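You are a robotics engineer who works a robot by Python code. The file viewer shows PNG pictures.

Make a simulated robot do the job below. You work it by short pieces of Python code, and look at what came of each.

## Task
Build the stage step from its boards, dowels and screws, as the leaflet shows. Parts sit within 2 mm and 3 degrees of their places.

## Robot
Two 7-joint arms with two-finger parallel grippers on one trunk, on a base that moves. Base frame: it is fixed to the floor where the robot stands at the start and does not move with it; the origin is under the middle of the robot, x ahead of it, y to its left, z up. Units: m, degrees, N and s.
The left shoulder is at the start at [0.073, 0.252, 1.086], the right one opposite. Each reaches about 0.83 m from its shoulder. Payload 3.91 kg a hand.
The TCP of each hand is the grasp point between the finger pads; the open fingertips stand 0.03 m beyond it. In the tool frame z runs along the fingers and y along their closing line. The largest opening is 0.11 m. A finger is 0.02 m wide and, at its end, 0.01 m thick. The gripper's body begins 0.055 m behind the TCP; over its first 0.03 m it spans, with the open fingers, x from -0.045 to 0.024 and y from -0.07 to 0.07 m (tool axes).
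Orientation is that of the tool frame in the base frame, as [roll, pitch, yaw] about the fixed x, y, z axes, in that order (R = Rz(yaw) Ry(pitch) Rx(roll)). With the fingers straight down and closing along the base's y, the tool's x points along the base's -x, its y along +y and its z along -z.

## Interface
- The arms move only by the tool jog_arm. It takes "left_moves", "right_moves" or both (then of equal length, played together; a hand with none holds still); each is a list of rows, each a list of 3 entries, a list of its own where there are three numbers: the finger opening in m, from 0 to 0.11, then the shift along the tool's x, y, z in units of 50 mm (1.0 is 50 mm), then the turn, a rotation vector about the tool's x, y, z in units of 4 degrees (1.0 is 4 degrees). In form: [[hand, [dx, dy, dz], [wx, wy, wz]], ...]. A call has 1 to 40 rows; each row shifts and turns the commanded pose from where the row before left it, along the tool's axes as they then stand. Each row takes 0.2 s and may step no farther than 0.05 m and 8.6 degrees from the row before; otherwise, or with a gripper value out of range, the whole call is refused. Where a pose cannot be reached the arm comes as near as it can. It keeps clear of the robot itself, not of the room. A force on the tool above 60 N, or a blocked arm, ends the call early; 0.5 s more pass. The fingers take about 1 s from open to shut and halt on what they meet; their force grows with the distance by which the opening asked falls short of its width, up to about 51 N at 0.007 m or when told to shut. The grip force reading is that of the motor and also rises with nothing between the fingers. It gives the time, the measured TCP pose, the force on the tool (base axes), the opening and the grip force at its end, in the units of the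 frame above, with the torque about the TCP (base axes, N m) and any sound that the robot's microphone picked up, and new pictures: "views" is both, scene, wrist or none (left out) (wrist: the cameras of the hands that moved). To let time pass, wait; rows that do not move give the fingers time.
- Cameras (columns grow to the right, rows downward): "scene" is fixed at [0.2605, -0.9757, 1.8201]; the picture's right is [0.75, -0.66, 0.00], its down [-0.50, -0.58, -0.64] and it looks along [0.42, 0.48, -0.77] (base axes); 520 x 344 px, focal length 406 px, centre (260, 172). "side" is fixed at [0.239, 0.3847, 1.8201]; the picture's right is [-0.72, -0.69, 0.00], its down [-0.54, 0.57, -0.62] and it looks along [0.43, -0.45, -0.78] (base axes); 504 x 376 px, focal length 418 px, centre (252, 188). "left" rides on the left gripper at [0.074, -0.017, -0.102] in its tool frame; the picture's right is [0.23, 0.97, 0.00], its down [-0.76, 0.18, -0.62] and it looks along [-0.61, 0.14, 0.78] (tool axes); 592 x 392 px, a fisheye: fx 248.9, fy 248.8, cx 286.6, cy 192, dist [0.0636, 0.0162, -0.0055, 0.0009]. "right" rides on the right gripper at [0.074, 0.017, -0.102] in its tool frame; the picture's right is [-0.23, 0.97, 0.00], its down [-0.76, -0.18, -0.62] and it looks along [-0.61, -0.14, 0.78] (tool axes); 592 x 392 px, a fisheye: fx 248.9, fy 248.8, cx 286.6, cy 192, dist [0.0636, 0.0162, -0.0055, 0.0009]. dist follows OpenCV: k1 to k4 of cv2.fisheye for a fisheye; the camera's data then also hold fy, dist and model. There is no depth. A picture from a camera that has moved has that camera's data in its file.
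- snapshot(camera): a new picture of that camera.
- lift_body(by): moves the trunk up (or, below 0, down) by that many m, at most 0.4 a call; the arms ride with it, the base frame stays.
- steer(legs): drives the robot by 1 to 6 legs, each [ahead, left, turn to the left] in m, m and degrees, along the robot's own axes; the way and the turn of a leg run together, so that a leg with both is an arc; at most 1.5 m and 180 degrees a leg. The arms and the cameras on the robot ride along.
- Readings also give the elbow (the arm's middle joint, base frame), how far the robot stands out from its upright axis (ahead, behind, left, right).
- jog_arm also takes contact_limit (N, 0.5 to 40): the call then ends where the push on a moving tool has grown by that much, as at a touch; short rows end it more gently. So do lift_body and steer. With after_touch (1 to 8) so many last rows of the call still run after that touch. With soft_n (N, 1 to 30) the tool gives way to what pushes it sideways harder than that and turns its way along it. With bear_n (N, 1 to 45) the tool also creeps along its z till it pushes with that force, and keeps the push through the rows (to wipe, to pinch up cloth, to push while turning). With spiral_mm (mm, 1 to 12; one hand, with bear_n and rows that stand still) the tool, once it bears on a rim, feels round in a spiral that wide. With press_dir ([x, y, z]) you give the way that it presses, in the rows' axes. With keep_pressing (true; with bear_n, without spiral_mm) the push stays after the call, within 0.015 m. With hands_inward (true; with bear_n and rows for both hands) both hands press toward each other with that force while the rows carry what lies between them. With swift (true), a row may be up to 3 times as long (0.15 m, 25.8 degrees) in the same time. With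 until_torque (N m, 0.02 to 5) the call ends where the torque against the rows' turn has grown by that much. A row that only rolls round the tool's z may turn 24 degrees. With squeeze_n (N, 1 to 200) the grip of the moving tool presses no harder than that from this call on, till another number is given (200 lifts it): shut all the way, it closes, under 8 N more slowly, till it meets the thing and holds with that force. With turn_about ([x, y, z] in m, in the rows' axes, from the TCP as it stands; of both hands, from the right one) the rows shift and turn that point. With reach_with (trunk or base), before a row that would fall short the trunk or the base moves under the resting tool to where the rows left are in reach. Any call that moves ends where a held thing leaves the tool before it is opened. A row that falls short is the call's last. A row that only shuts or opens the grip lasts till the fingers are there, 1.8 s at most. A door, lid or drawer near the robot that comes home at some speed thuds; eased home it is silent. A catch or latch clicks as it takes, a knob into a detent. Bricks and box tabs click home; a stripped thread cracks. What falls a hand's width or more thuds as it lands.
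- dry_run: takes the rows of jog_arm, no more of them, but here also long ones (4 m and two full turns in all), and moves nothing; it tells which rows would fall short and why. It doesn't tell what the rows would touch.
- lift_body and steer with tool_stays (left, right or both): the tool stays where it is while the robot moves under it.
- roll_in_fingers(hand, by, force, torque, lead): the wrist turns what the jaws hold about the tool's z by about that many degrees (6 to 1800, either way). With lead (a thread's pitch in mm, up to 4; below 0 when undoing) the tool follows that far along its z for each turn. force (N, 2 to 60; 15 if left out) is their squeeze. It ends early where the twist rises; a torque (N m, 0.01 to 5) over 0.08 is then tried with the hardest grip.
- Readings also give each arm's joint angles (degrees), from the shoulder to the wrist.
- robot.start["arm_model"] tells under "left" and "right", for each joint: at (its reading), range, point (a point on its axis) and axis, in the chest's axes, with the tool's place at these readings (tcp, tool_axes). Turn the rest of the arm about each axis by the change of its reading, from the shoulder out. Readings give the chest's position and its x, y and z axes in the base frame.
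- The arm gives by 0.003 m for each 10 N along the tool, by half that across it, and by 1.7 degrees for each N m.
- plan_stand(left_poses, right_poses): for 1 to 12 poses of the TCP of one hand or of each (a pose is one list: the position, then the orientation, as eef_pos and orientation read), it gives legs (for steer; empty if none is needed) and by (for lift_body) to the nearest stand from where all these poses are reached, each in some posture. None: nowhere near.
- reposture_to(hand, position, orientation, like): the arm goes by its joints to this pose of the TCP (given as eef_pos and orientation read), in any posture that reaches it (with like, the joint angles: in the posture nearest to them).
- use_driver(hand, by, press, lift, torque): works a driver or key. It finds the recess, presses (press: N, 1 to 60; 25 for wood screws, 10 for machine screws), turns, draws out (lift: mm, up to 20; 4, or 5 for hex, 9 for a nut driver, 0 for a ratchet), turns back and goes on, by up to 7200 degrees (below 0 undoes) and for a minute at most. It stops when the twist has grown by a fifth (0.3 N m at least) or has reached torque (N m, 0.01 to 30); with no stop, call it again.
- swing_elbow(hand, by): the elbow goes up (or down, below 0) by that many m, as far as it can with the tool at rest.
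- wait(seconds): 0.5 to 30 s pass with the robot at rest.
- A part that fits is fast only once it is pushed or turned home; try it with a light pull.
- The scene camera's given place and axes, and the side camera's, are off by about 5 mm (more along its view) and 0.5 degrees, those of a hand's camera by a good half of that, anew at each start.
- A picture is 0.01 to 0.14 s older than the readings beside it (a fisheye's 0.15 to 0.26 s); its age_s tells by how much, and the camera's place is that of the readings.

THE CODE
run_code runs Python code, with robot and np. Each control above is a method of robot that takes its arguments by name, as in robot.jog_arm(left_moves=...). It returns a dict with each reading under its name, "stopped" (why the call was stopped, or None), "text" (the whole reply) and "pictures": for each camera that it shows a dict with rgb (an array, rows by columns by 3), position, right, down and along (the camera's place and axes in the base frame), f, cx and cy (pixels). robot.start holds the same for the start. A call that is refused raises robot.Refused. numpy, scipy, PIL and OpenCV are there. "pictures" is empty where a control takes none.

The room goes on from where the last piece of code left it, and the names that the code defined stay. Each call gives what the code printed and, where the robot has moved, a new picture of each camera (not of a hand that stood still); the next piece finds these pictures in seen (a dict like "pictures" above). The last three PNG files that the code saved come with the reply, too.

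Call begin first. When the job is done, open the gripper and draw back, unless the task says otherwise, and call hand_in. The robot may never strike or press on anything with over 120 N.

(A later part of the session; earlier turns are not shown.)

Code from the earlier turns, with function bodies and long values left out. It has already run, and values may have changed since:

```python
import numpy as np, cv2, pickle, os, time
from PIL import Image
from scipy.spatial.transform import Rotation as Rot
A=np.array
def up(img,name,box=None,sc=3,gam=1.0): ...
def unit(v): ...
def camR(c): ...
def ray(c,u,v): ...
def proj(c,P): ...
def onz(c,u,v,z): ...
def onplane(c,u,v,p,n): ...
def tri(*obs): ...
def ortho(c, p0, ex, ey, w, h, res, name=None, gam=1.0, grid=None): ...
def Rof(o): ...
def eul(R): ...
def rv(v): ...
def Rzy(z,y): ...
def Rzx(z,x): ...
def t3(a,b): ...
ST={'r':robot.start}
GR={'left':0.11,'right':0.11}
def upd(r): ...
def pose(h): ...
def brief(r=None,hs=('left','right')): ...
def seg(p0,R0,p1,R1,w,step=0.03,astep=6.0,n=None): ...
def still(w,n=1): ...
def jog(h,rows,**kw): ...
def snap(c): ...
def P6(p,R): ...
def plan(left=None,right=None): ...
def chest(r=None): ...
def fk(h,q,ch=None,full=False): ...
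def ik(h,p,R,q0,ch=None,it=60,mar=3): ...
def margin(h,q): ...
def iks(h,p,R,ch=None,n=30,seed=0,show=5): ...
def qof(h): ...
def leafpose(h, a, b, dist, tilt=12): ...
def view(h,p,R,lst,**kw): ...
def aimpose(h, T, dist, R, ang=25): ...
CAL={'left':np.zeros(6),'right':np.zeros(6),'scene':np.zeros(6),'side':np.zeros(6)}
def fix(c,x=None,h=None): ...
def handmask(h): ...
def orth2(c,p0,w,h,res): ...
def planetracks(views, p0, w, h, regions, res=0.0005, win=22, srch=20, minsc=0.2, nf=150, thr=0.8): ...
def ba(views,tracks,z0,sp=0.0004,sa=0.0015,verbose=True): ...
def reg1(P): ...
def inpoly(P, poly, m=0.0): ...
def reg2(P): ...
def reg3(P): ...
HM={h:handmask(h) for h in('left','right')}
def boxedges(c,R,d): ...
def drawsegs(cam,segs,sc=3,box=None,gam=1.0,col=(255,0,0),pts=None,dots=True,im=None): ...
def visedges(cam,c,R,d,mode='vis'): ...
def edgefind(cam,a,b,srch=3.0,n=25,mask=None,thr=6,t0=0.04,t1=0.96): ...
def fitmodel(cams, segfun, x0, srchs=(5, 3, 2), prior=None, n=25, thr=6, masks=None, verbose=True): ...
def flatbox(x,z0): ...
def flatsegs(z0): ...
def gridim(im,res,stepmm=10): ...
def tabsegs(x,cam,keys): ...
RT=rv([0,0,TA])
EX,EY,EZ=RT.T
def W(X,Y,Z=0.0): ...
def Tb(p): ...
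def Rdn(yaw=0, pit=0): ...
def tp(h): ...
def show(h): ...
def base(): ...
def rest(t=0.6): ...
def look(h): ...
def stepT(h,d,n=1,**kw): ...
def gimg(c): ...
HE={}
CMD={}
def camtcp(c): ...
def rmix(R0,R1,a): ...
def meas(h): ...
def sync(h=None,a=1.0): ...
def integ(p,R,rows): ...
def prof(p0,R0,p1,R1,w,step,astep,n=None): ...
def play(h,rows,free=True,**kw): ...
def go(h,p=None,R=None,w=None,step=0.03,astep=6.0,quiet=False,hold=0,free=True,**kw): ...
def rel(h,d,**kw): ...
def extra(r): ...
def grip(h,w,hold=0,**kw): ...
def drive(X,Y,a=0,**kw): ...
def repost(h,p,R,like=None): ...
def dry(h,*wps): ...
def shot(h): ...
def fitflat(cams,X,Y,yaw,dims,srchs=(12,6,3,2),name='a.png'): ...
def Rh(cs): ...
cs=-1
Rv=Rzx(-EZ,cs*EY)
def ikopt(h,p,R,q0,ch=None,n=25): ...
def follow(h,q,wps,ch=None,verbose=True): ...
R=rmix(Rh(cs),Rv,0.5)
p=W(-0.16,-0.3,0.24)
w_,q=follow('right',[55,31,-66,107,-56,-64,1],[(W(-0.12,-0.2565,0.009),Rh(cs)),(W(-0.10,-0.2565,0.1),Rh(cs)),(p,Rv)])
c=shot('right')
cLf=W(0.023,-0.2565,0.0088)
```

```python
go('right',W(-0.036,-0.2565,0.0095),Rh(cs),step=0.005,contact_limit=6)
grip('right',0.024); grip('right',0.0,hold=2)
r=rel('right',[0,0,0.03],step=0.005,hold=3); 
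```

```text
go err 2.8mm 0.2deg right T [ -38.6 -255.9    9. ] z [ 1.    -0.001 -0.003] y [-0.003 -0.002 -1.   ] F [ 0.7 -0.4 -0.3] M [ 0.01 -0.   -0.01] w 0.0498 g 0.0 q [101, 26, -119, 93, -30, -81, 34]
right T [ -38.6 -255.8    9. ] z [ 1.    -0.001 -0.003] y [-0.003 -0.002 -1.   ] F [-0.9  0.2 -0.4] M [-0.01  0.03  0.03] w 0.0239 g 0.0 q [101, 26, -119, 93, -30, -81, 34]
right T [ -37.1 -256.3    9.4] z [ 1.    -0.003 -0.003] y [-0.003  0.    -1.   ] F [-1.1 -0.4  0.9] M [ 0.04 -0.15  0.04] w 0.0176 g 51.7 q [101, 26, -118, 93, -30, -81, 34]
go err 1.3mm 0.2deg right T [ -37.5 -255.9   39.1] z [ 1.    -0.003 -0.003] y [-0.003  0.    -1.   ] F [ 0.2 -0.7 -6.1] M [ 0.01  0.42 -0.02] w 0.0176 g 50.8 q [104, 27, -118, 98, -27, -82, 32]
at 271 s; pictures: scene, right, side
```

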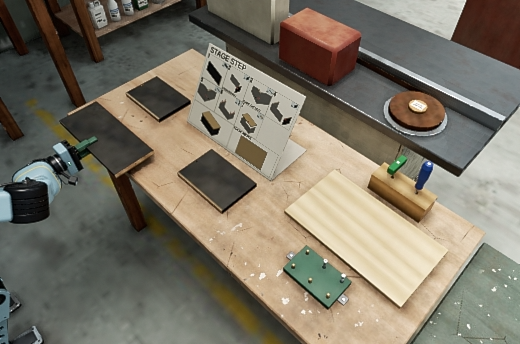

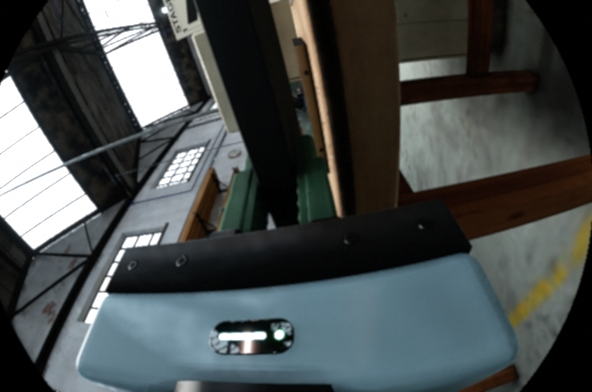

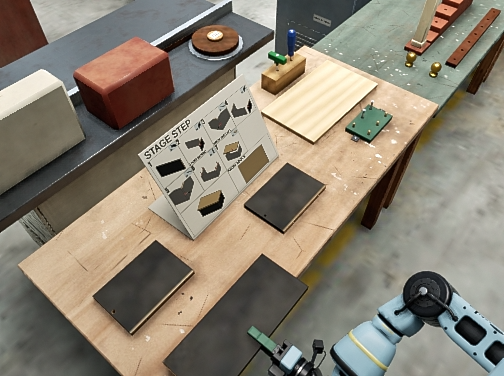

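```python
go('right',W(-0.05,-0.2565,0.11),Rh(cs),step=0.015,quiet=True)
go('right',W(-0.17,-0.38,0.25),Rv,step=0.02,astep=4)
drive(-0.36,-0.37)
show('left')
go('left',W(0.30,-0.183,0.17),Rdn(),quiet=True)
c=shot('left'); XA,YA,aA=fitflat([c],0.293,-0.183,0,[0.1518,0.22,0.018])
```

```text
go err 1.4mm 0.7deg right T [-171.3 -380.   250.6] z [ 0.012  0.    -1.   ] y [-1.    -0.004 -0.012] F [ 0.7  0.4 -6.2] M [-0.03  0.   -0.01] w 0.0176 g 51.1 q [144, 51, -97, 106, 107, -96, -36]
base [-0.3554 -0.3665  0.2508] None
left T [-16.5  13.8 271.4] z [-0.005 -0.005 -1.   ] y [-0.001  1.    -0.005] F [-0.   0.7 -0.8] M [-0.02  0.01  0.02] w 0.1099 g 0.1 q [137, 82, -76, 128, -68, 112, -130]
fit n 73 med 0.12 px
flat at [ 0.2929 -0.1839] -0.021244323507680463
at 285 s; pictures: scene, right, left, side, a.png
```

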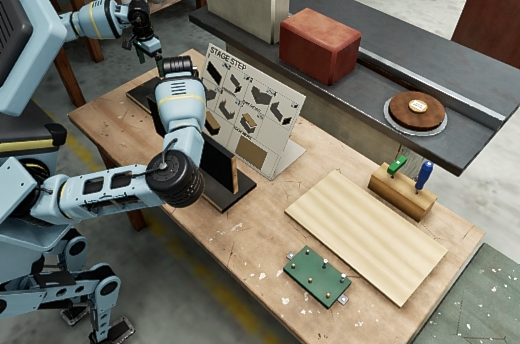

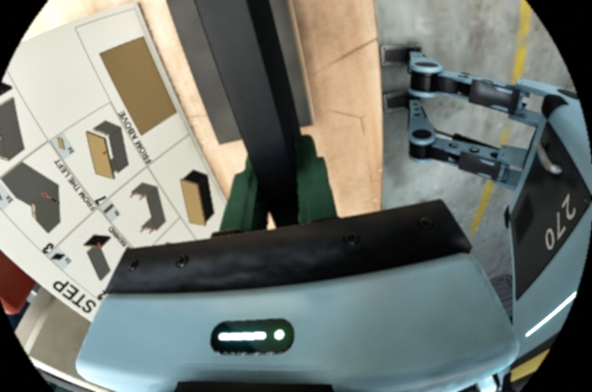

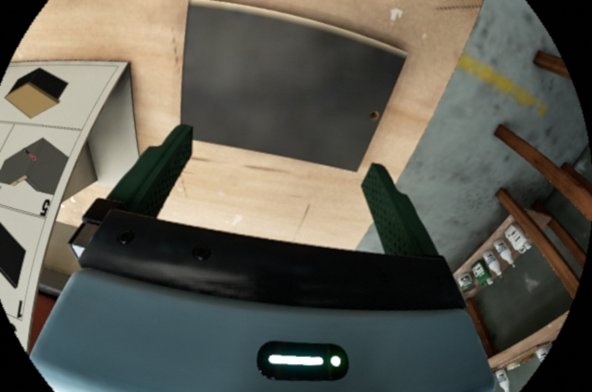

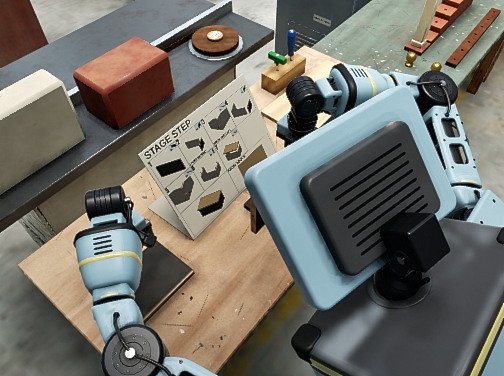

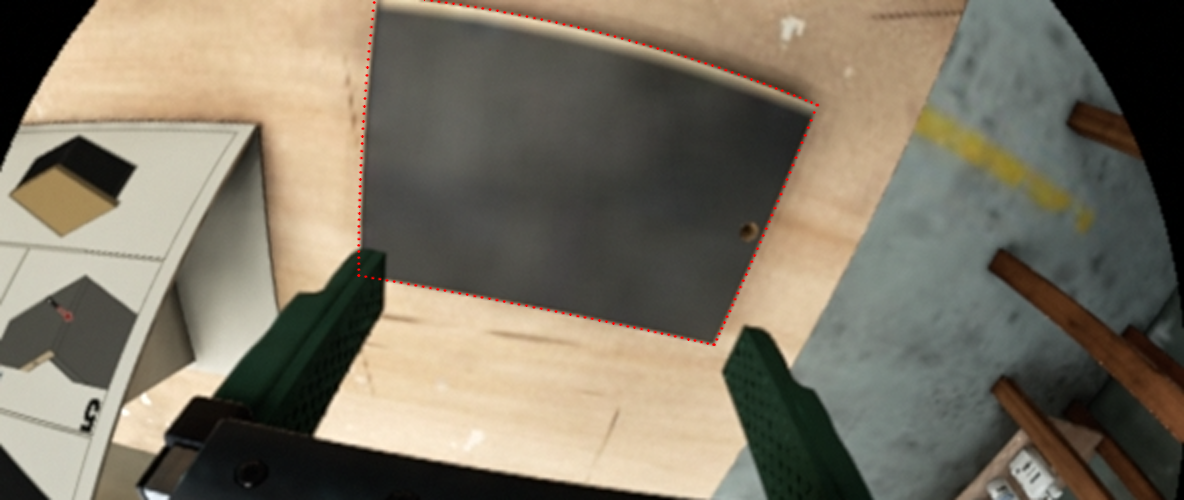

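```python
Rp=Rdn(0,28); tip=W(0.398,YA,0.009); pA_=tip-0.03*Rp[:,2]
dry('left',(pA_+A([0,0,0.06]),Rp),(pA_,Rp),(pA_-0.1*EX,Rp),(W(0.305,YA,0.036),Rdn()),(W(0.11,YA,0.036),Rdn()))
go('left',pA_+A([0,0,0.06]),Rp,quiet=True)
go('left',pA_,Rp,step=0.01,contact_limit=8)
go('left',pA_-0.10*EX,Rp,step=0.004,contact_limit=15)
go('left',W(0.305,YA,0.036),Rdn(),step=0.01,quiet=True)
go('left',W(0.2,YA,0.035),Rdn(),step=0.004,contact_limit=15)
go('left',W(0.11,YA,0.035),Rdn(),step=0.003,contact_limit=15)
rel('left',[0.012,0,0],quiet=True); rel('left',[0,0,0.05],quiet=True)
go('left',W(0.03,YA,0.17),Rdn(0,-8),quiet=True)
c=shot('left'); XA,YA,aA=fitflat([c],0.023,YA,0,[0.1518,0.22,0.018])
```

```text
2 3 5 7 10 every row is in reach
go err 1.4mm 0.2deg left T [ 384.6 -182.6   35.5] z [ 0.473 -0.001 -0.881] y [-0.002  1.    -0.002] F [-0.1  0.4 -0.4] M [ 0.04 -0.01 -0.02] w 0.1099 g 0.0 q [112, 20, -92, 56, -113, 59, -137]
go err 2.9mm 0.4deg left T [ 284.6 -182.9   38.1] z [ 0.476 -0.001 -0.88 ] y [-0.     1.    -0.002] F [1.5 0.2 3. ] M [-0.07 -0.01 -0.02] w 0.1099 g 0.1 q [112, 34, -96, 90, -122, 65, -116]
go err 2.8mm 0.1deg left T [ 201.  -182.5   37.2] z [ 0.002 -0.    -1.   ] y [ 0.001  1.    -0.   ] F [ 0.6 -0.5  1.1] M [-0.02 -0.05  0.03] w 0.1099 g 0.0 q [113, 34, -92, 90, -97, 83, -124]
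go err 2.0mm 0.3deg left T [ 110.1 -182.7   36.6] z [ 0.005 -0.002 -1.   ] y [ 0.001  1.    -0.002] F [ 0.7 -0.1  1. ] M [ 0.03 -0.03 -0.01] w 0.1099 g 0.0 q [113, 43, -94, 112, -99, 83, -110]
fit n 92 med 0.11 px
flat at [ 0.0231 -0.1818] -0.009869709068649257
at 315 s; pictures: scene, left, side, a.png
```

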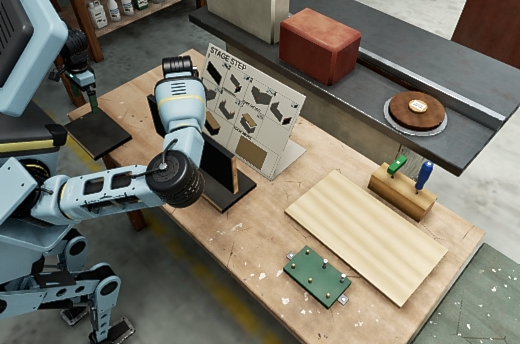

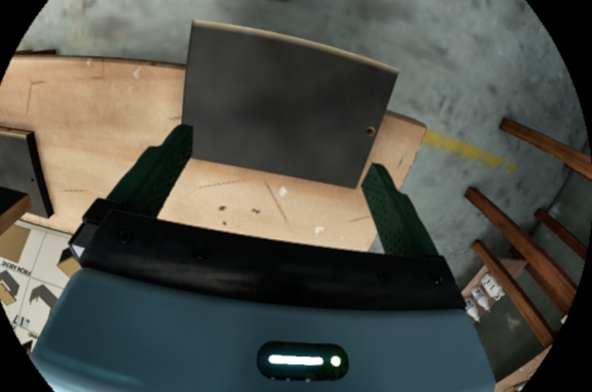

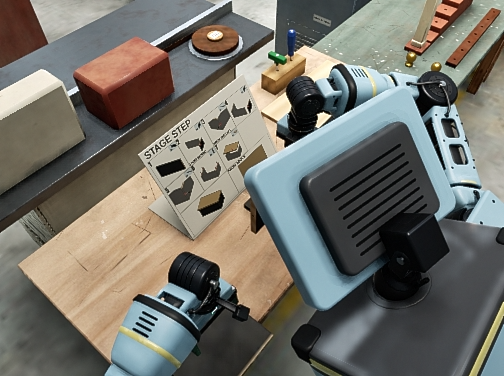

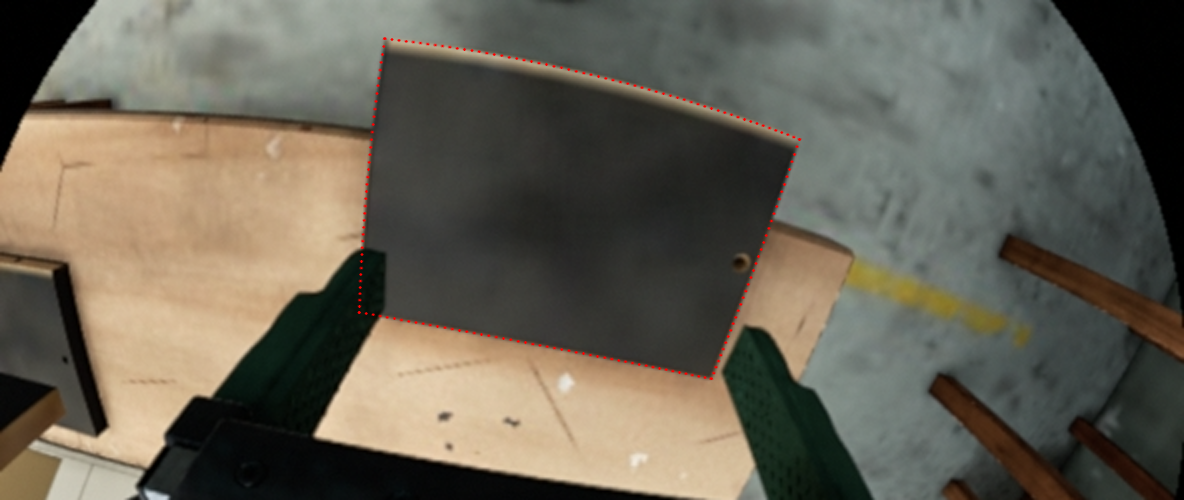

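```python
go('left',W(0.13,-0.10,0.26),Rdn(),quiet=True)
drive(-0.66,-0.29)
YG=YA+0.11-0.062
RvL=Rzx(-EZ,EY); p=W(-0.16,-0.04,0.25)
w_,q=follow('left',[55,31,-66,107,-56,-64,1],[(W(-0.12,YG,0.009),Rh(1)),(W(-0.10,YG,0.1),Rh(1)),(p,RvL)])
try:
    repost('left',p,RvL,q)
    dry('left',(W(-0.12,YG,0.1),Rh(1)),(W(-0.11,YG,0.009),Rh(1)),(W(-0.036,YG,0.009),Rh(1)),(W(-0.05,YG,0.11),Rh(1)),(W(-0.17,-0.05,0.25),RvL),(W(-0.2,-0.05,0.25),Rdn()))
except robot.Refused as e: print(e)
```

```text
base [-0.6657 -0.2928  0.3508] None
    True 35 [ 46.  30. -54. 109. -58. -55.  -3.] el [-0.5   0.11  0.02]
    True 25 [ 53.  31. -50. 118. -42. -60. -19.] el [-0.46  0.11  0.04]
    True 18 [142.  47. -96. 101. 106. -97. -36.] el [-0.36  0.19  0.39]
left T [-161.  -40.  251.] z [-0.003  0.002 -1.   ] y [ 1.    -0.003 -0.003] F [ 0.6  0.9 -0.5] M [ 0.01 -0.06  0.01] w 0.1099 g 0.1 q [138, 48, -92, 101, 104, -99, -36]
7 9 10 12 18 24 every row is in reach
at 326 s; pictures: scene, right, left, side
```

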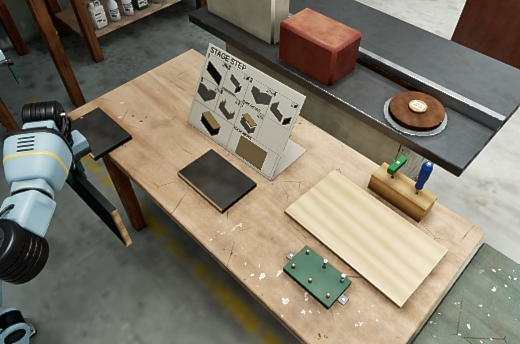

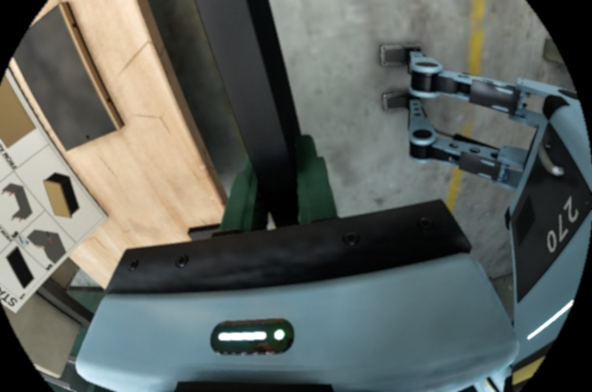

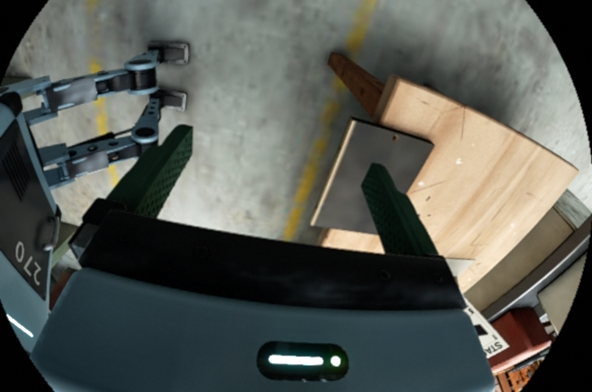

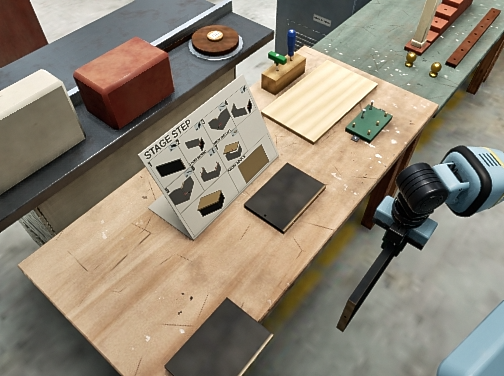

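```python
go('left',W(-0.12,YG,0.1),Rh(1),w=0.05,quiet=True)
go('left',W(-0.11,YG,0.009),Rh(1))
go('left',W(-0.036,YG,0.0095),Rh(1),step=0.005,contact_limit=6)
grip('left',0.024); grip('left',0.0,hold=2)
r=rel('left',[0,0,0.03],step=0.005,hold=3); 
```

```text
go err 1.8mm 0.4deg left T [-108.5 -133.     9.7] z [1.    0.006 0.003] y [-0.004  0.002  1.   ] F [-0.1 -0.1 -0.3] M [-0.01  0.02  0.01] w 0.05 g 0.0 q [98, 33, -118, 107, -36, -89, 30]
go err 1.0mm 0.4deg left T [ -35.1 -133.4    9.4] z [ 1.    -0.004  0.003] y [-0.004 -0.003  1.   ] F [ 0.6 -0.2  0.6] M [-0.02 -0.01 -0.02] w 0.05 g 0.0 q [100, 29, -116, 94, -32, -78, 34]
left T [ -34.9 -133.6    9.1] z [ 1.    -0.004  0.003] y [-0.004 -0.003  1.   ] F [ 0.  -0.7 -0.8] M [ 0.01 -0.01  0.  ] w 0.0239 g 0.1 q [100, 29, -116, 94, -32, -78, 34]
left T [ -34.5 -134.4    8.9] z [ 1.     0.001 -0.003] y [ 0.003 -0.003  1.   ] F [ 0.1 -0.1  1. ] M [0.16 0.2  0.01] w 0.0176 g 50.6 q [100, 29, -116, 94, -32, -78, 34]
go err 2.8mm 0.1deg left T [ -33.2 -133.4   38.8] z [ 1.    -0.003  0.002] y [-0.002  0.     1.   ] F [ 0.3 -0.3 -4. ] M [ 0.17  0.24 -0.02] w 0.0176 g 51.0 q [103, 31, -116, 98, -30, -78, 32]
at 340 s; pictures: scene, left, side
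```

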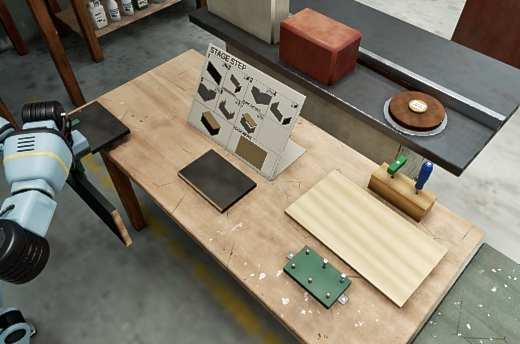

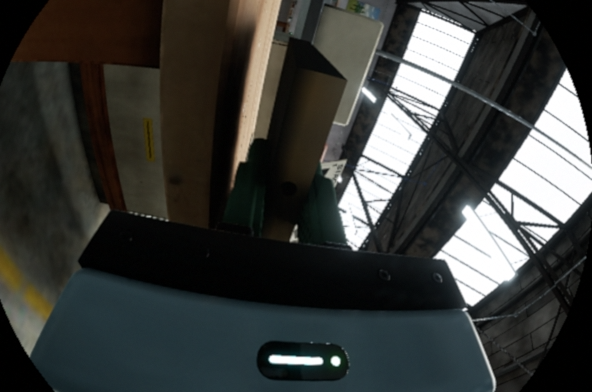

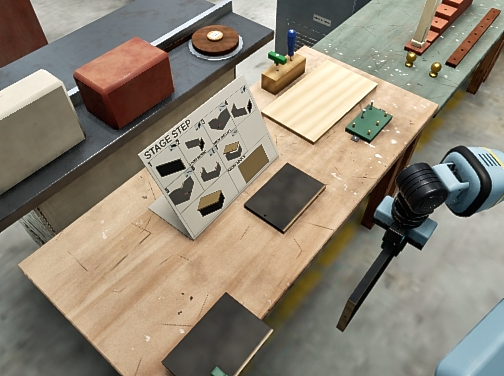

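```python
go('left',W(-0.05,YG,0.11),Rh(1),step=0.015,quiet=True)
go('left',W(-0.17,-0.05,0.25),RvL,step=0.02,astep=4,quiet=True)
go('left',W(-0.2,-0.08,0.25),Rdn(),step=0.02,astep=5)
b=ST['r']['robot x, y, heading']; Rb=rv([0,0,b[2]]); c_,C_=chest(); CH0=(Rb.T@(c_-A([b[0],b[1],0])),Rb.T@C_); print(CH0)
def chat(X,Y,a=0):
    Rb=RT@rv([0,0,a]); p=W(X,Y); p[2]=0; return p+Rb@CH0[0],Rb@CH0[1]
XL=0.10
Rs=Rzx(-EY,EZ)  # screwing pose, camera up
for bx,by in [(-0.36,-0.05),(-0.36,-0.12),(-0.40,0.0),(-0.42,-0.08)]:
    ch=chat(bx,by); print('base',bx,by)
    follow('right',qof('right'),[(W(XL,-0.24,0.135),Rv)],ch)
    w_,q=follow('left',qof('left'),[(W(XL+0.053,-0.049,0.135),Rdn()),(W(XL,0.02,0.25),Rdn(90)),(W(XL,0.0,0.076),Rs),(W(XL,0.13,0.076),Rs)],ch)
```

```text
go err 1.8mm 0.1deg left T [-198.8  -81.3  250.3] z [-0.002  0.002 -1.   ] y [0.001 1.    0.002] F [ 0.6 -1.3 -3.8] M [-0.    0.22  0.02] w 0.0176 g 51.0 q [150, 45, -103, 110, 112, -91, 62]
(array([0.0569, 0.0025, 1.0972]), array([[ 0.8601,  0.0025,  0.5102],
       [-0.002 ,  1.    , -0.0014],
       [-0.5102,  0.0002,  0.8601]]))
base -0.36 -0.05
    True 28 [131.  45. -99. 116.  96. -86. -21.] el [-0.04 -0.52  0.35]
    True 29 [128.  11. -96.  87.  97. -86.  75.] el [0.04 0.24 0.34]
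    True 6 [ 150.   24. -102.  103.  116.  -85.  165.] el [-0.    0.31  0.45]
    True 41 [ 50.  29. -32. 102. 117. -56. 105.] el [-0.16  0.35  0.03]
    True 39 [ 43.  35. -14.  99. 124. -74. 101.] el [-0.2   0.39  0.04]
base -0.36 -0.12
    True 30 [131.  34. -99. 112.  97. -84. -13.] el [ 0.   -0.53  0.35]
    True 29 [128.  23. -97.  95.  97. -86.  72.] el [0.03 0.23 0.35]
    True 10 [ 148.   35. -100.  108.  113.  -89.  161.] el [-0.03  0.3   0.43]
    True 42 [ 45.  32. -21. 101. 120. -66. 103.] el [-0.18  0.3   0.04]
    True 32 [ 41.  39.  -8.  93. 129. -82.  98.] el [-0.21  0.34  0.06]
base -0.4 0.0
    True 28 [130.  49. -99. 108.  95. -87. -32.] el [-0.09 -0.48  0.34]
    True 22 [126.  -0. -95.  67.  97. -87.  67.] el [0.01 0.22 0.33]
    True 11 [ 147.   13. -102.   88.  116.  -86.  161.] el [-0.03  0.3   0.45]
    True 45 [ 59.  22. -39.  92. 116. -54. 104.] el [-0.15  0.36  0.04]
    True 43 [ 52.  30. -22.  92. 121. -70. 102.] el [-0.19  0.41  0.04]
base -0.42 -0.08
    True 29 [130.  36. -99. 100.  96. -85. -26.] el [-0.06 -0.5   0.35]
    True 30 [129.  11. -99.  74. 100. -85.  62.] el [-0.02  0.21  0.35]
    True 17 [ 145.   25. -100.   91.  112.  -90.  155.] el [-0.06  0.29  0.43]
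    True 43 [ 58.  26. -30.  88. 121. -64. 101.] el [-0.18  0.31  0.05]
    True 34 [ 54.  35. -18.  82. 127. -80.  97.] el [-0.21  0.36  0.06]
at 351 s; pictures: scene, left, side
```

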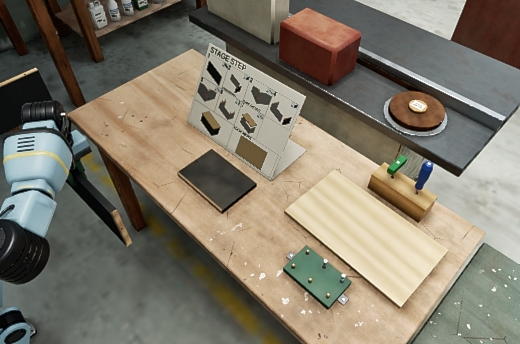

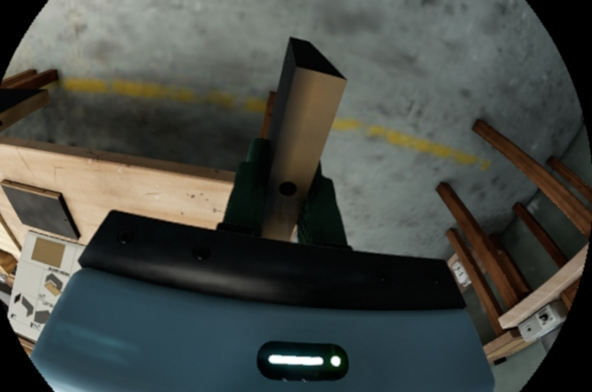

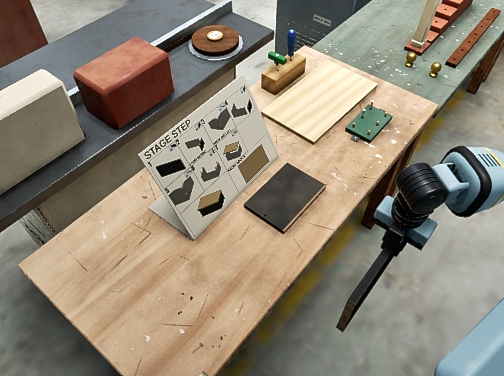

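```python
drive(-0.38,-0.08)
show('left'); show('right')
go('right',W(XL,-0.24,0.16),Rv,step=0.02,hold=3)
go('right',W(XL,-0.24,0.141),Rv,step=0.005,quiet=True)
r=go('right',W(XL,-0.24,0.128),Rv,step=0.001,contact_limit=3); rest(); show('right')
```

```text
base [-0.3835 -0.0751 -0.4492] None
left T [ 85.6 126.4 251.2] z [-0.002  0.    -1.   ] y [0.01 1.   0.  ] F [-0.  -0.3 -3.8] M [0.01 0.22 0.  ] w 0.0176 g 50.7 q [150, 45, -103, 110, 112, -91, 62]
right T [ 109.6 -337.2  250.3] z [-0.003 -0.    -1.   ] y [-1.    -0.004  0.003] F [-0.1  0.1 -6.4] M [ 0.01 -0.02 -0.04] w 0.0176 g 50.7 q [144, 50, -97, 105, 107, -97, -36]
go err 3.7mm 0.3deg right T [  96.4 -238.9  159.7] z [-0.002 -0.    -1.   ] y [-1.    -0.004  0.002] F [-0.  -0.1 -5.7] M [ 0.04  0.01 -0.03] w 0.0176 g 50.7 q [136, 39, -100, 110, 101, -86, -21]
go err 9.1mm 0.3deg right T [  99.3 -240.7  137. ] z [-0.003 -0.002 -1.   ] y [-1.    -0.004  0.003] F [-0.2  0.1 -5.5] M [-0.02  0.03 -0.01] w 0.0176 g 51.0 q [133, 39, -101, 110, 98, -84, -21]
  > stopped in row 8 (right hand): the force on the tool changed by as much as was asked; the commanded pose now lies on the row's line, as far along as the tool got
right T [  99.5 -240.   136.3] z [-0.002 -0.002 -1.   ] y [-1.    -0.004  0.002] F [-0.2  0.  -5.6] M [-0.04 -0.02 -0.01] w 0.0176 g 51.3 q [133, 39, -101, 110, 98, -84, -21]
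at 361 s; pictures: scene, right, left, side
```

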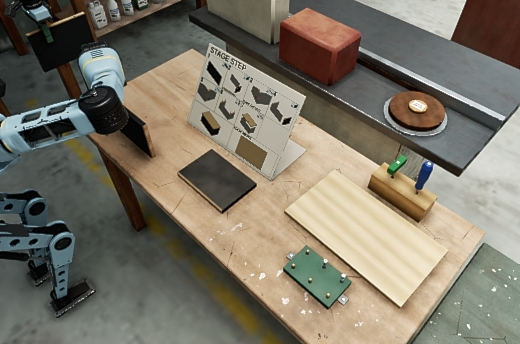

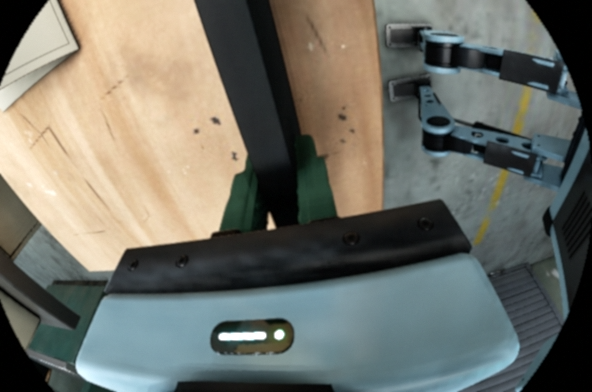

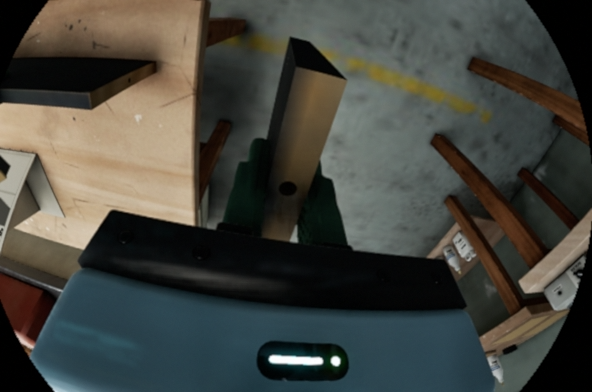

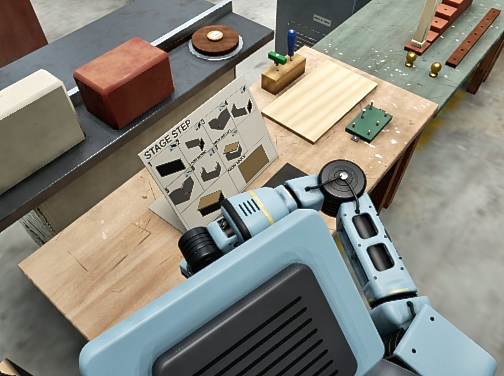

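```python
def FM(h,t=0.6):
    r=rest(t); return RT.T@A(r[h+'_ft_force']),RT.T@A(r[h+'_torque'])
def nudge(h,d=(0,0,0),r=(0,0,0),n=1,about=None,**kw):
    # shift d (mm) and turn r (deg) in table axes; no correction from readings
    p,R=CMD[h]; dR=RT@rv(r)@RT.T; p1=p+RT@A(d,float)/1000
    if about is not None: p1=p1+(about+dR@(p-about)-p)
    return play(h,prof(p,R,p1,dR@R,GR[h],1,1,n),free=False,**kw)
for i in range(8):
    nudge('right',(0,0,-0.6)); F,M=FM('right'); print(np.round(tp('right')*1000,1),np.round(F,1),np.round(M,2))
    if F[2]>2: break
TH=0.018; HH=0.152; LL=0.363; SD=0.22
def standbox(x,ln):
    # x: X,Y (table), yaw deg of the long axis, lean deg; returns centre, R, dims (long, thick, high)
    R=RT@rv([0,0,x[2]])@rv([x[3],0,0]); return W(x[0],x[1],0)+R[:,2]*HH/2,R,A([ln,TH,HH])
c=shot('left')
Image.fromarray(drawsegs(c,visedges(c,*standbox([XL,-0.24,90,0],LL)),5,(0,0,300,150),gam=0.7)).save('a.png')
```

```text
[  97.7 -239.2  137.2] [-0.1  0.3 -3. ] [-0.04 -0.15  0.01]
[  98.1 -239.1  137.2] [ 0.2 -0.4  0.8] [-0.03 -0.07  0.01]
[  98.1 -239.1  137.2] [-0.2  0.3  0.1] [ 0.01 -0.   -0.01]
[  98.1 -239.1  137.2] [ 0.3 -0.2  0.8] [ 0.02 -0.06 -0.02]
[  97.8 -239.2  137.2] [1.2 2.1 3. ] [-0.04 -0.06 -0.07]
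at 367 s; pictures: scene, side, a.png
```

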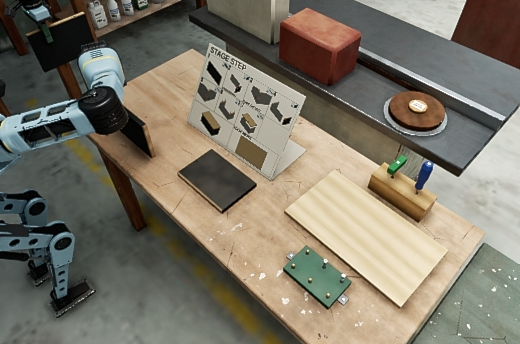

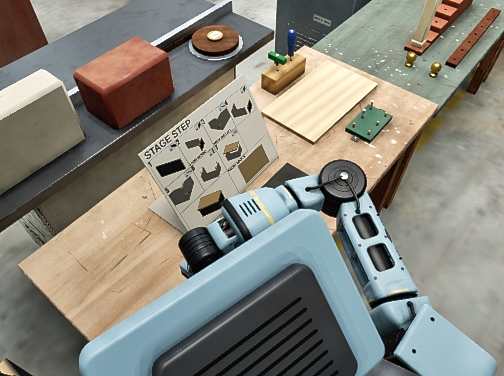

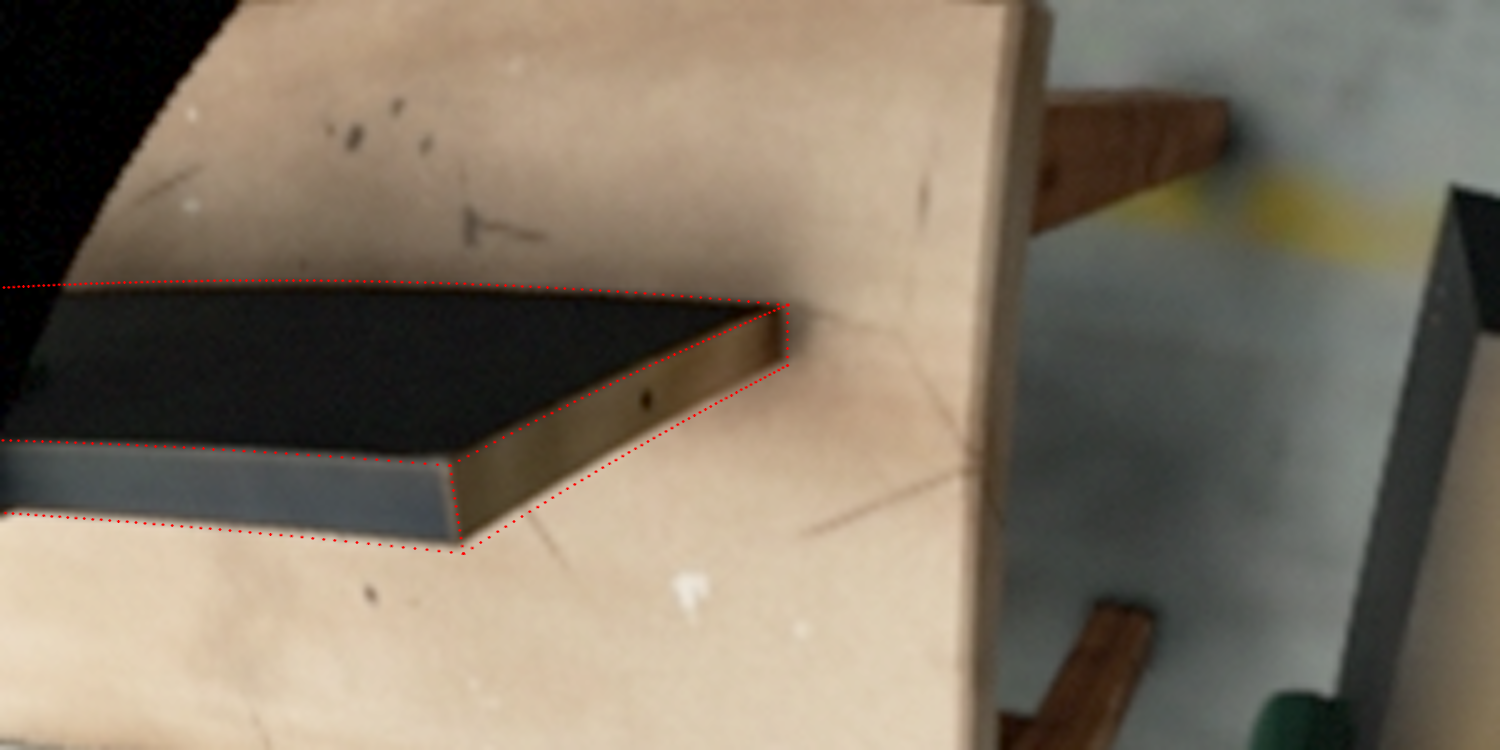

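```python
def boxsegs(fn,skip=None,minf=0.04):
    def sf(x,cam,keys):
        out={}
        for bi,(c,R,d) in enumerate(fn(x)):
            for a,b,n1,n2,k in boxedges(c,R,d):
                kk=(bi,)+k
                if keys=='all': out[kk]=(a,b); continue
                if skip and skip(kk): continue
                v=unit(cam['position']-(a+b)/2); f1,f2=v@n1,v@n2
                if max(f1,f2)>minf and min(abs(f1),abs(f2))>minf: out[kk]=(a,b)
        return out
    return sf
cs_=[c]
x,ob=fitmodel(cs_,boxsegs(lambda x:[standbox([x[0],x[1],x[2]*1000,x[3]*1000],LL)]),[XL,-0.24,0.09,0],(4,2,1.5),thr=3); print(x*1000)
go('left',W(XL+0.052,0.0,0.17),Rdn(),step=0.015,quiet=True); cs_.append(shot('left'))
go('left',W(XL+0.052,-0.02,0.145),Rdn(),step=0.01,hold=2); cs_.append(shot('left'))
xL=[x[0],x[1],x[2]*1000,x[3]*1000]
p,R=CMD['left']; t=Tb(p); bA=(W(t[0]+0.048,t[1],t[2]-0.135+HH/2),RT,A([SD,TH,HH]))
Image.fromarray(drawsegs(cs_[-1],visedges(cs_[-1],*standbox(xL,LL))+visedges(cs_[-1],*bA),4,(60,0,400,250),gam=0.6)).save('a.png')
```

```text
fit n 130 med 0.34 px
[ 101.1318 -240.5845   90.4837   -0.3216]
go err 1.7mm 0.0deg left T [152.2 -18.6 144.1] z [ 0.  0. -1.] y [0.001 1.    0.   ] F [-0.1 -0.3 -4.3] M [0.   0.19 0.02] w 0.0176 g 50.1 q [136, 18, -105, 89, 104, -80, 68]
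at 372 s; pictures: scene, left, side, a.png
```

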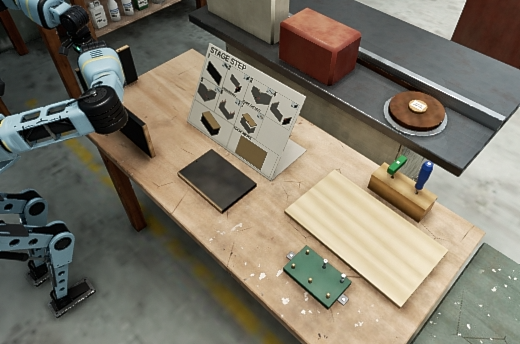

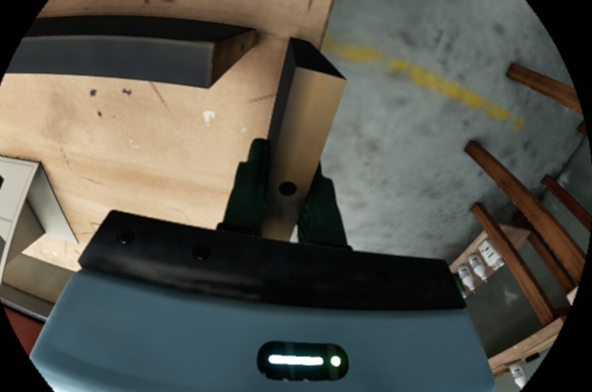

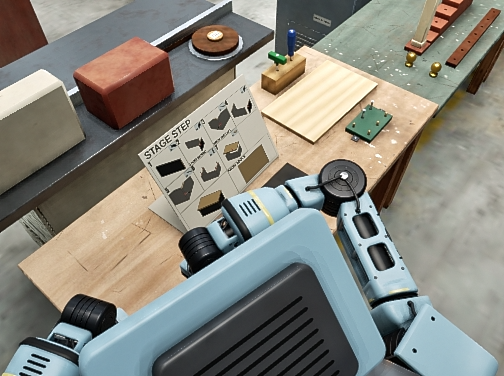

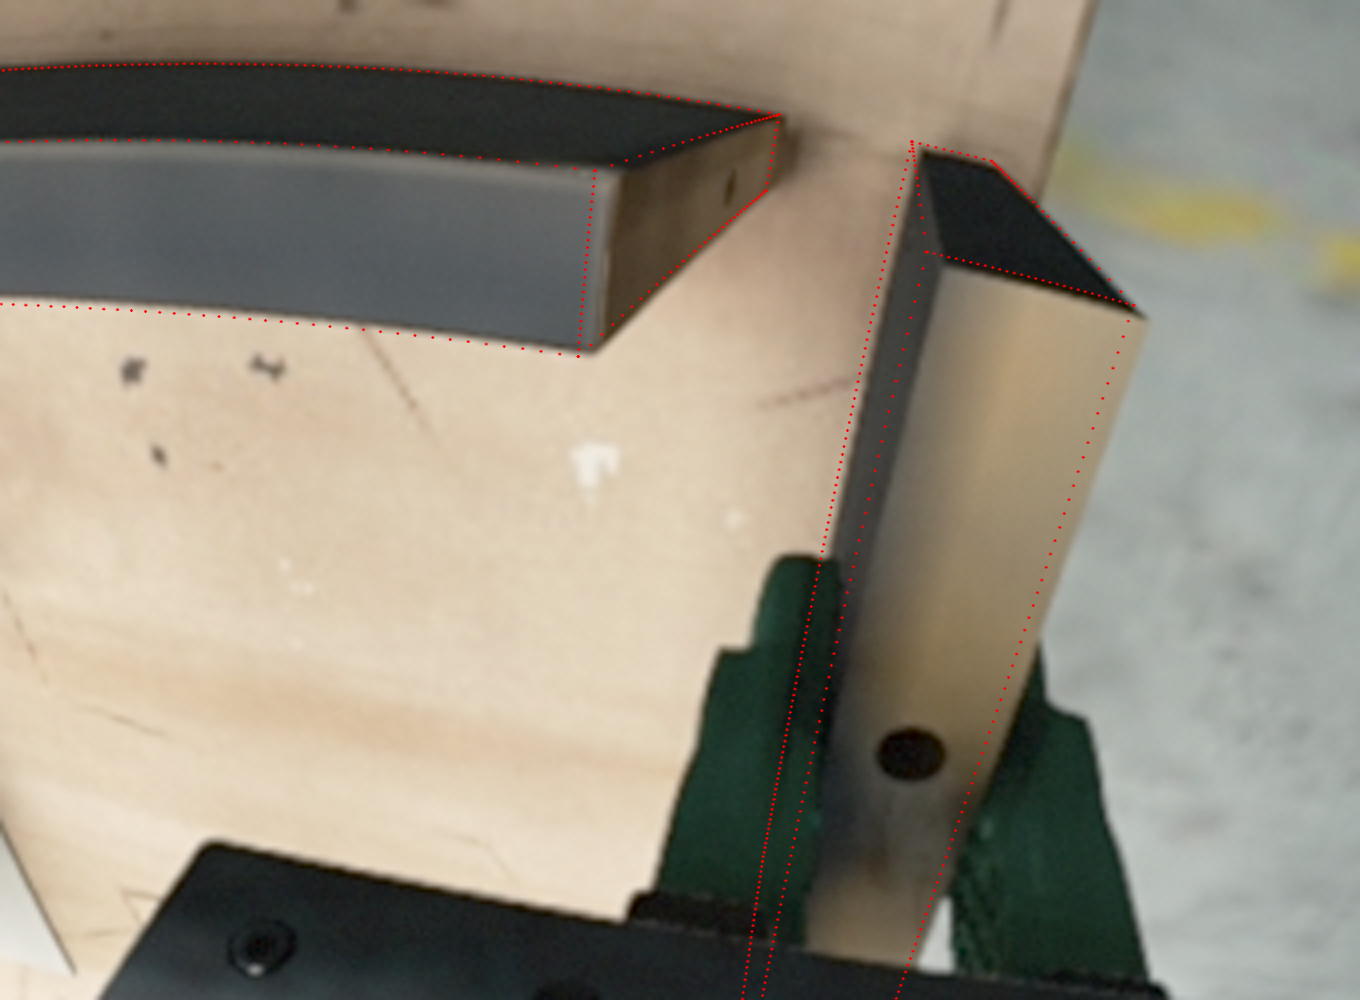

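```python
def toolcam(c):
    h=c['h']; t,R=HE[h]; U,_,Vt=np.linalg.svd(R); R=U@Vt; x=CAL[h]; R2=R@Rot.from_rotvec(x[3:]).as_matrix()
    d={k:v for k,v in c.items() if k!='raw'}; d['position']=t+R@x[:3]; d['right'],d['down'],d['along']=R2.T; return d
def camat(c,p,R):
    d=toolcam(c); d['position']=p+R@d['position']
    for k in('right','down','along'): d[k]=R@d[k]
    return d
def inhand(x,dims):
    R=rv(np.degrees(x[3:6])); return A(x[:3])+R@A([-dims[0]/2,0,dims[2]/2]),R,A(dims)   # x[:3]: middle of the top front edge
mA=np.ones((392,592),np.uint8); mA[135:,:275]=0; mA[160:,315:]=0; mA[225:]=0; mA[:3]=0
tc=[toolcam(c) for c in cs_]
x0=[0.062,0,-0.017,0,0,0,0.018]
xa,ob=fitmodel(tc,boxsegs(lambda x:[inhand(x,[SD,x[6],HH])],skip=lambda k:k[1]==1 and k[3]==-1),x0,(5,3,2,1.5),masks=[mA]*3,thr=2.5,n=60,prior=[.003,.003,.002,.005,.02,.005,0.0001]); print(xa*1000)
Image.fromarray(drawsegs(tc[-1],visedges(tc[-1],*inhand(xa,[SD,xa[6],HH])),5,(230,20,380,250),gam=0.6)).save('a.png')
```

```text
fit n 780 med 0.10 px
[ 61.2497   0.3535 -17.0913   5.2841   1.2527   2.9947  18.0022]
at 372 s; pictures: a.png
```

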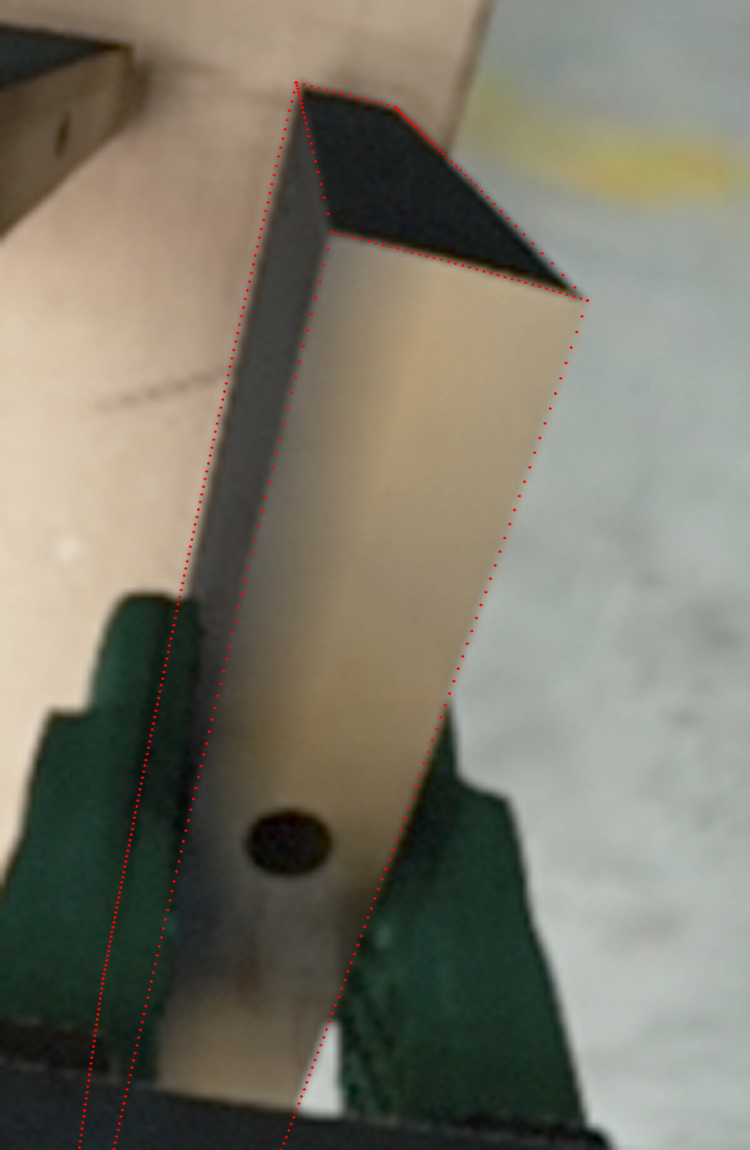

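```python
go('left',W(XL+0.052,-0.042,0.141),Rdn(),step=0.005,hold=2)
def fitL(c,x0,mask=None,srchs=(6,3,2,1.5),ln=LL):
    x,ob=fitmodel([c],boxsegs(lambda x:[(lambda b:(b[0]+EZ*x[4],b[1],b[2]))(standbox([x[0],x[1],x[2]*1000,x[3]*1000],ln))]),[x0[0],x0[1],x0[2]/1000,x0[3]/1000,0],srchs,thr=3,n=80,masks=[mask] if mask is not None else None,prior=[1,1,1,1,0.0002])
    return [x[0],x[1],x[2]*1000,x[3]*1000],x[4]
mL=HM['left'].copy(); mL[:,278:]=0; mL[130:,235:]=0
c=shot('left'); cc=camat(c,*CMD['left'])
xL,dz=fitL(cc,[XL,-0.2385,90.5,0],mL); print(xL,dz)
def Aworld(xa,p,R):
    c_,R_,d_=inhand(xa,[SD,TH,HH]); return p+R@c_,R@R_,d_
bA=Aworld(xa,*CMD['left'])
def joint(bL,bA,end=1):
    # corners of the side's inner front edge, in the long board's frame (along, across, up)
    cL,RL_,dL_=bL; cA,RA_,dA_=bA; out=[]
    for sz in(-1,1):
        P=cA+RA_@A([dA_[0]/2,-dA_[1]/2,sz*dA_[2]/2]); q=RL_.T@(P-cL); out.append([q[0]-end*dL_[0]/2,q[1]-dL_[1]/2,q[2]+sz*dL_[2]/2])
    print('gap,proud,up (top;bottom) mm',np.round(A(out)*1000,2).tolist(),'yaw off %.2f'%np.degrees(np.arcsin(RA_[:,0]@RL_[:,0])))
joint(standbox(xL,LL),bA)
Image.fromarray(drawsegs(cc,visedges(cc,*standbox(xL,LL))+visedges(cc,*bA),7,(170,10,370,130),gam=0.6)).save('a.png')
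```

```text
go err 2.1mm 0.0deg left T [150.3 -41.8 139.7] z [ 0.  0. -1.] y [0.001 1.    0.   ] F [-1.4  0.6 -4.5] M [-0.    0.21  0.04] w 0.0176 g 50.6 q [136, 15, -106, 87, 105, -80, 69]
fit n 118 med 0.06 px
[np.float64(0.10082194150194518), np.float64(-0.21428543667536953), np.float64(90.29641892038062), np.float64(0.05037649245727207)] -0.0026266239370462954
gap,proud,up (top;bottom) mm [[-17.88, 0.82, 5.76], [-18.7, 0.88, 5.76]] yaw off 0.48
at 375 s; pictures: scene, left, side, a.png
```

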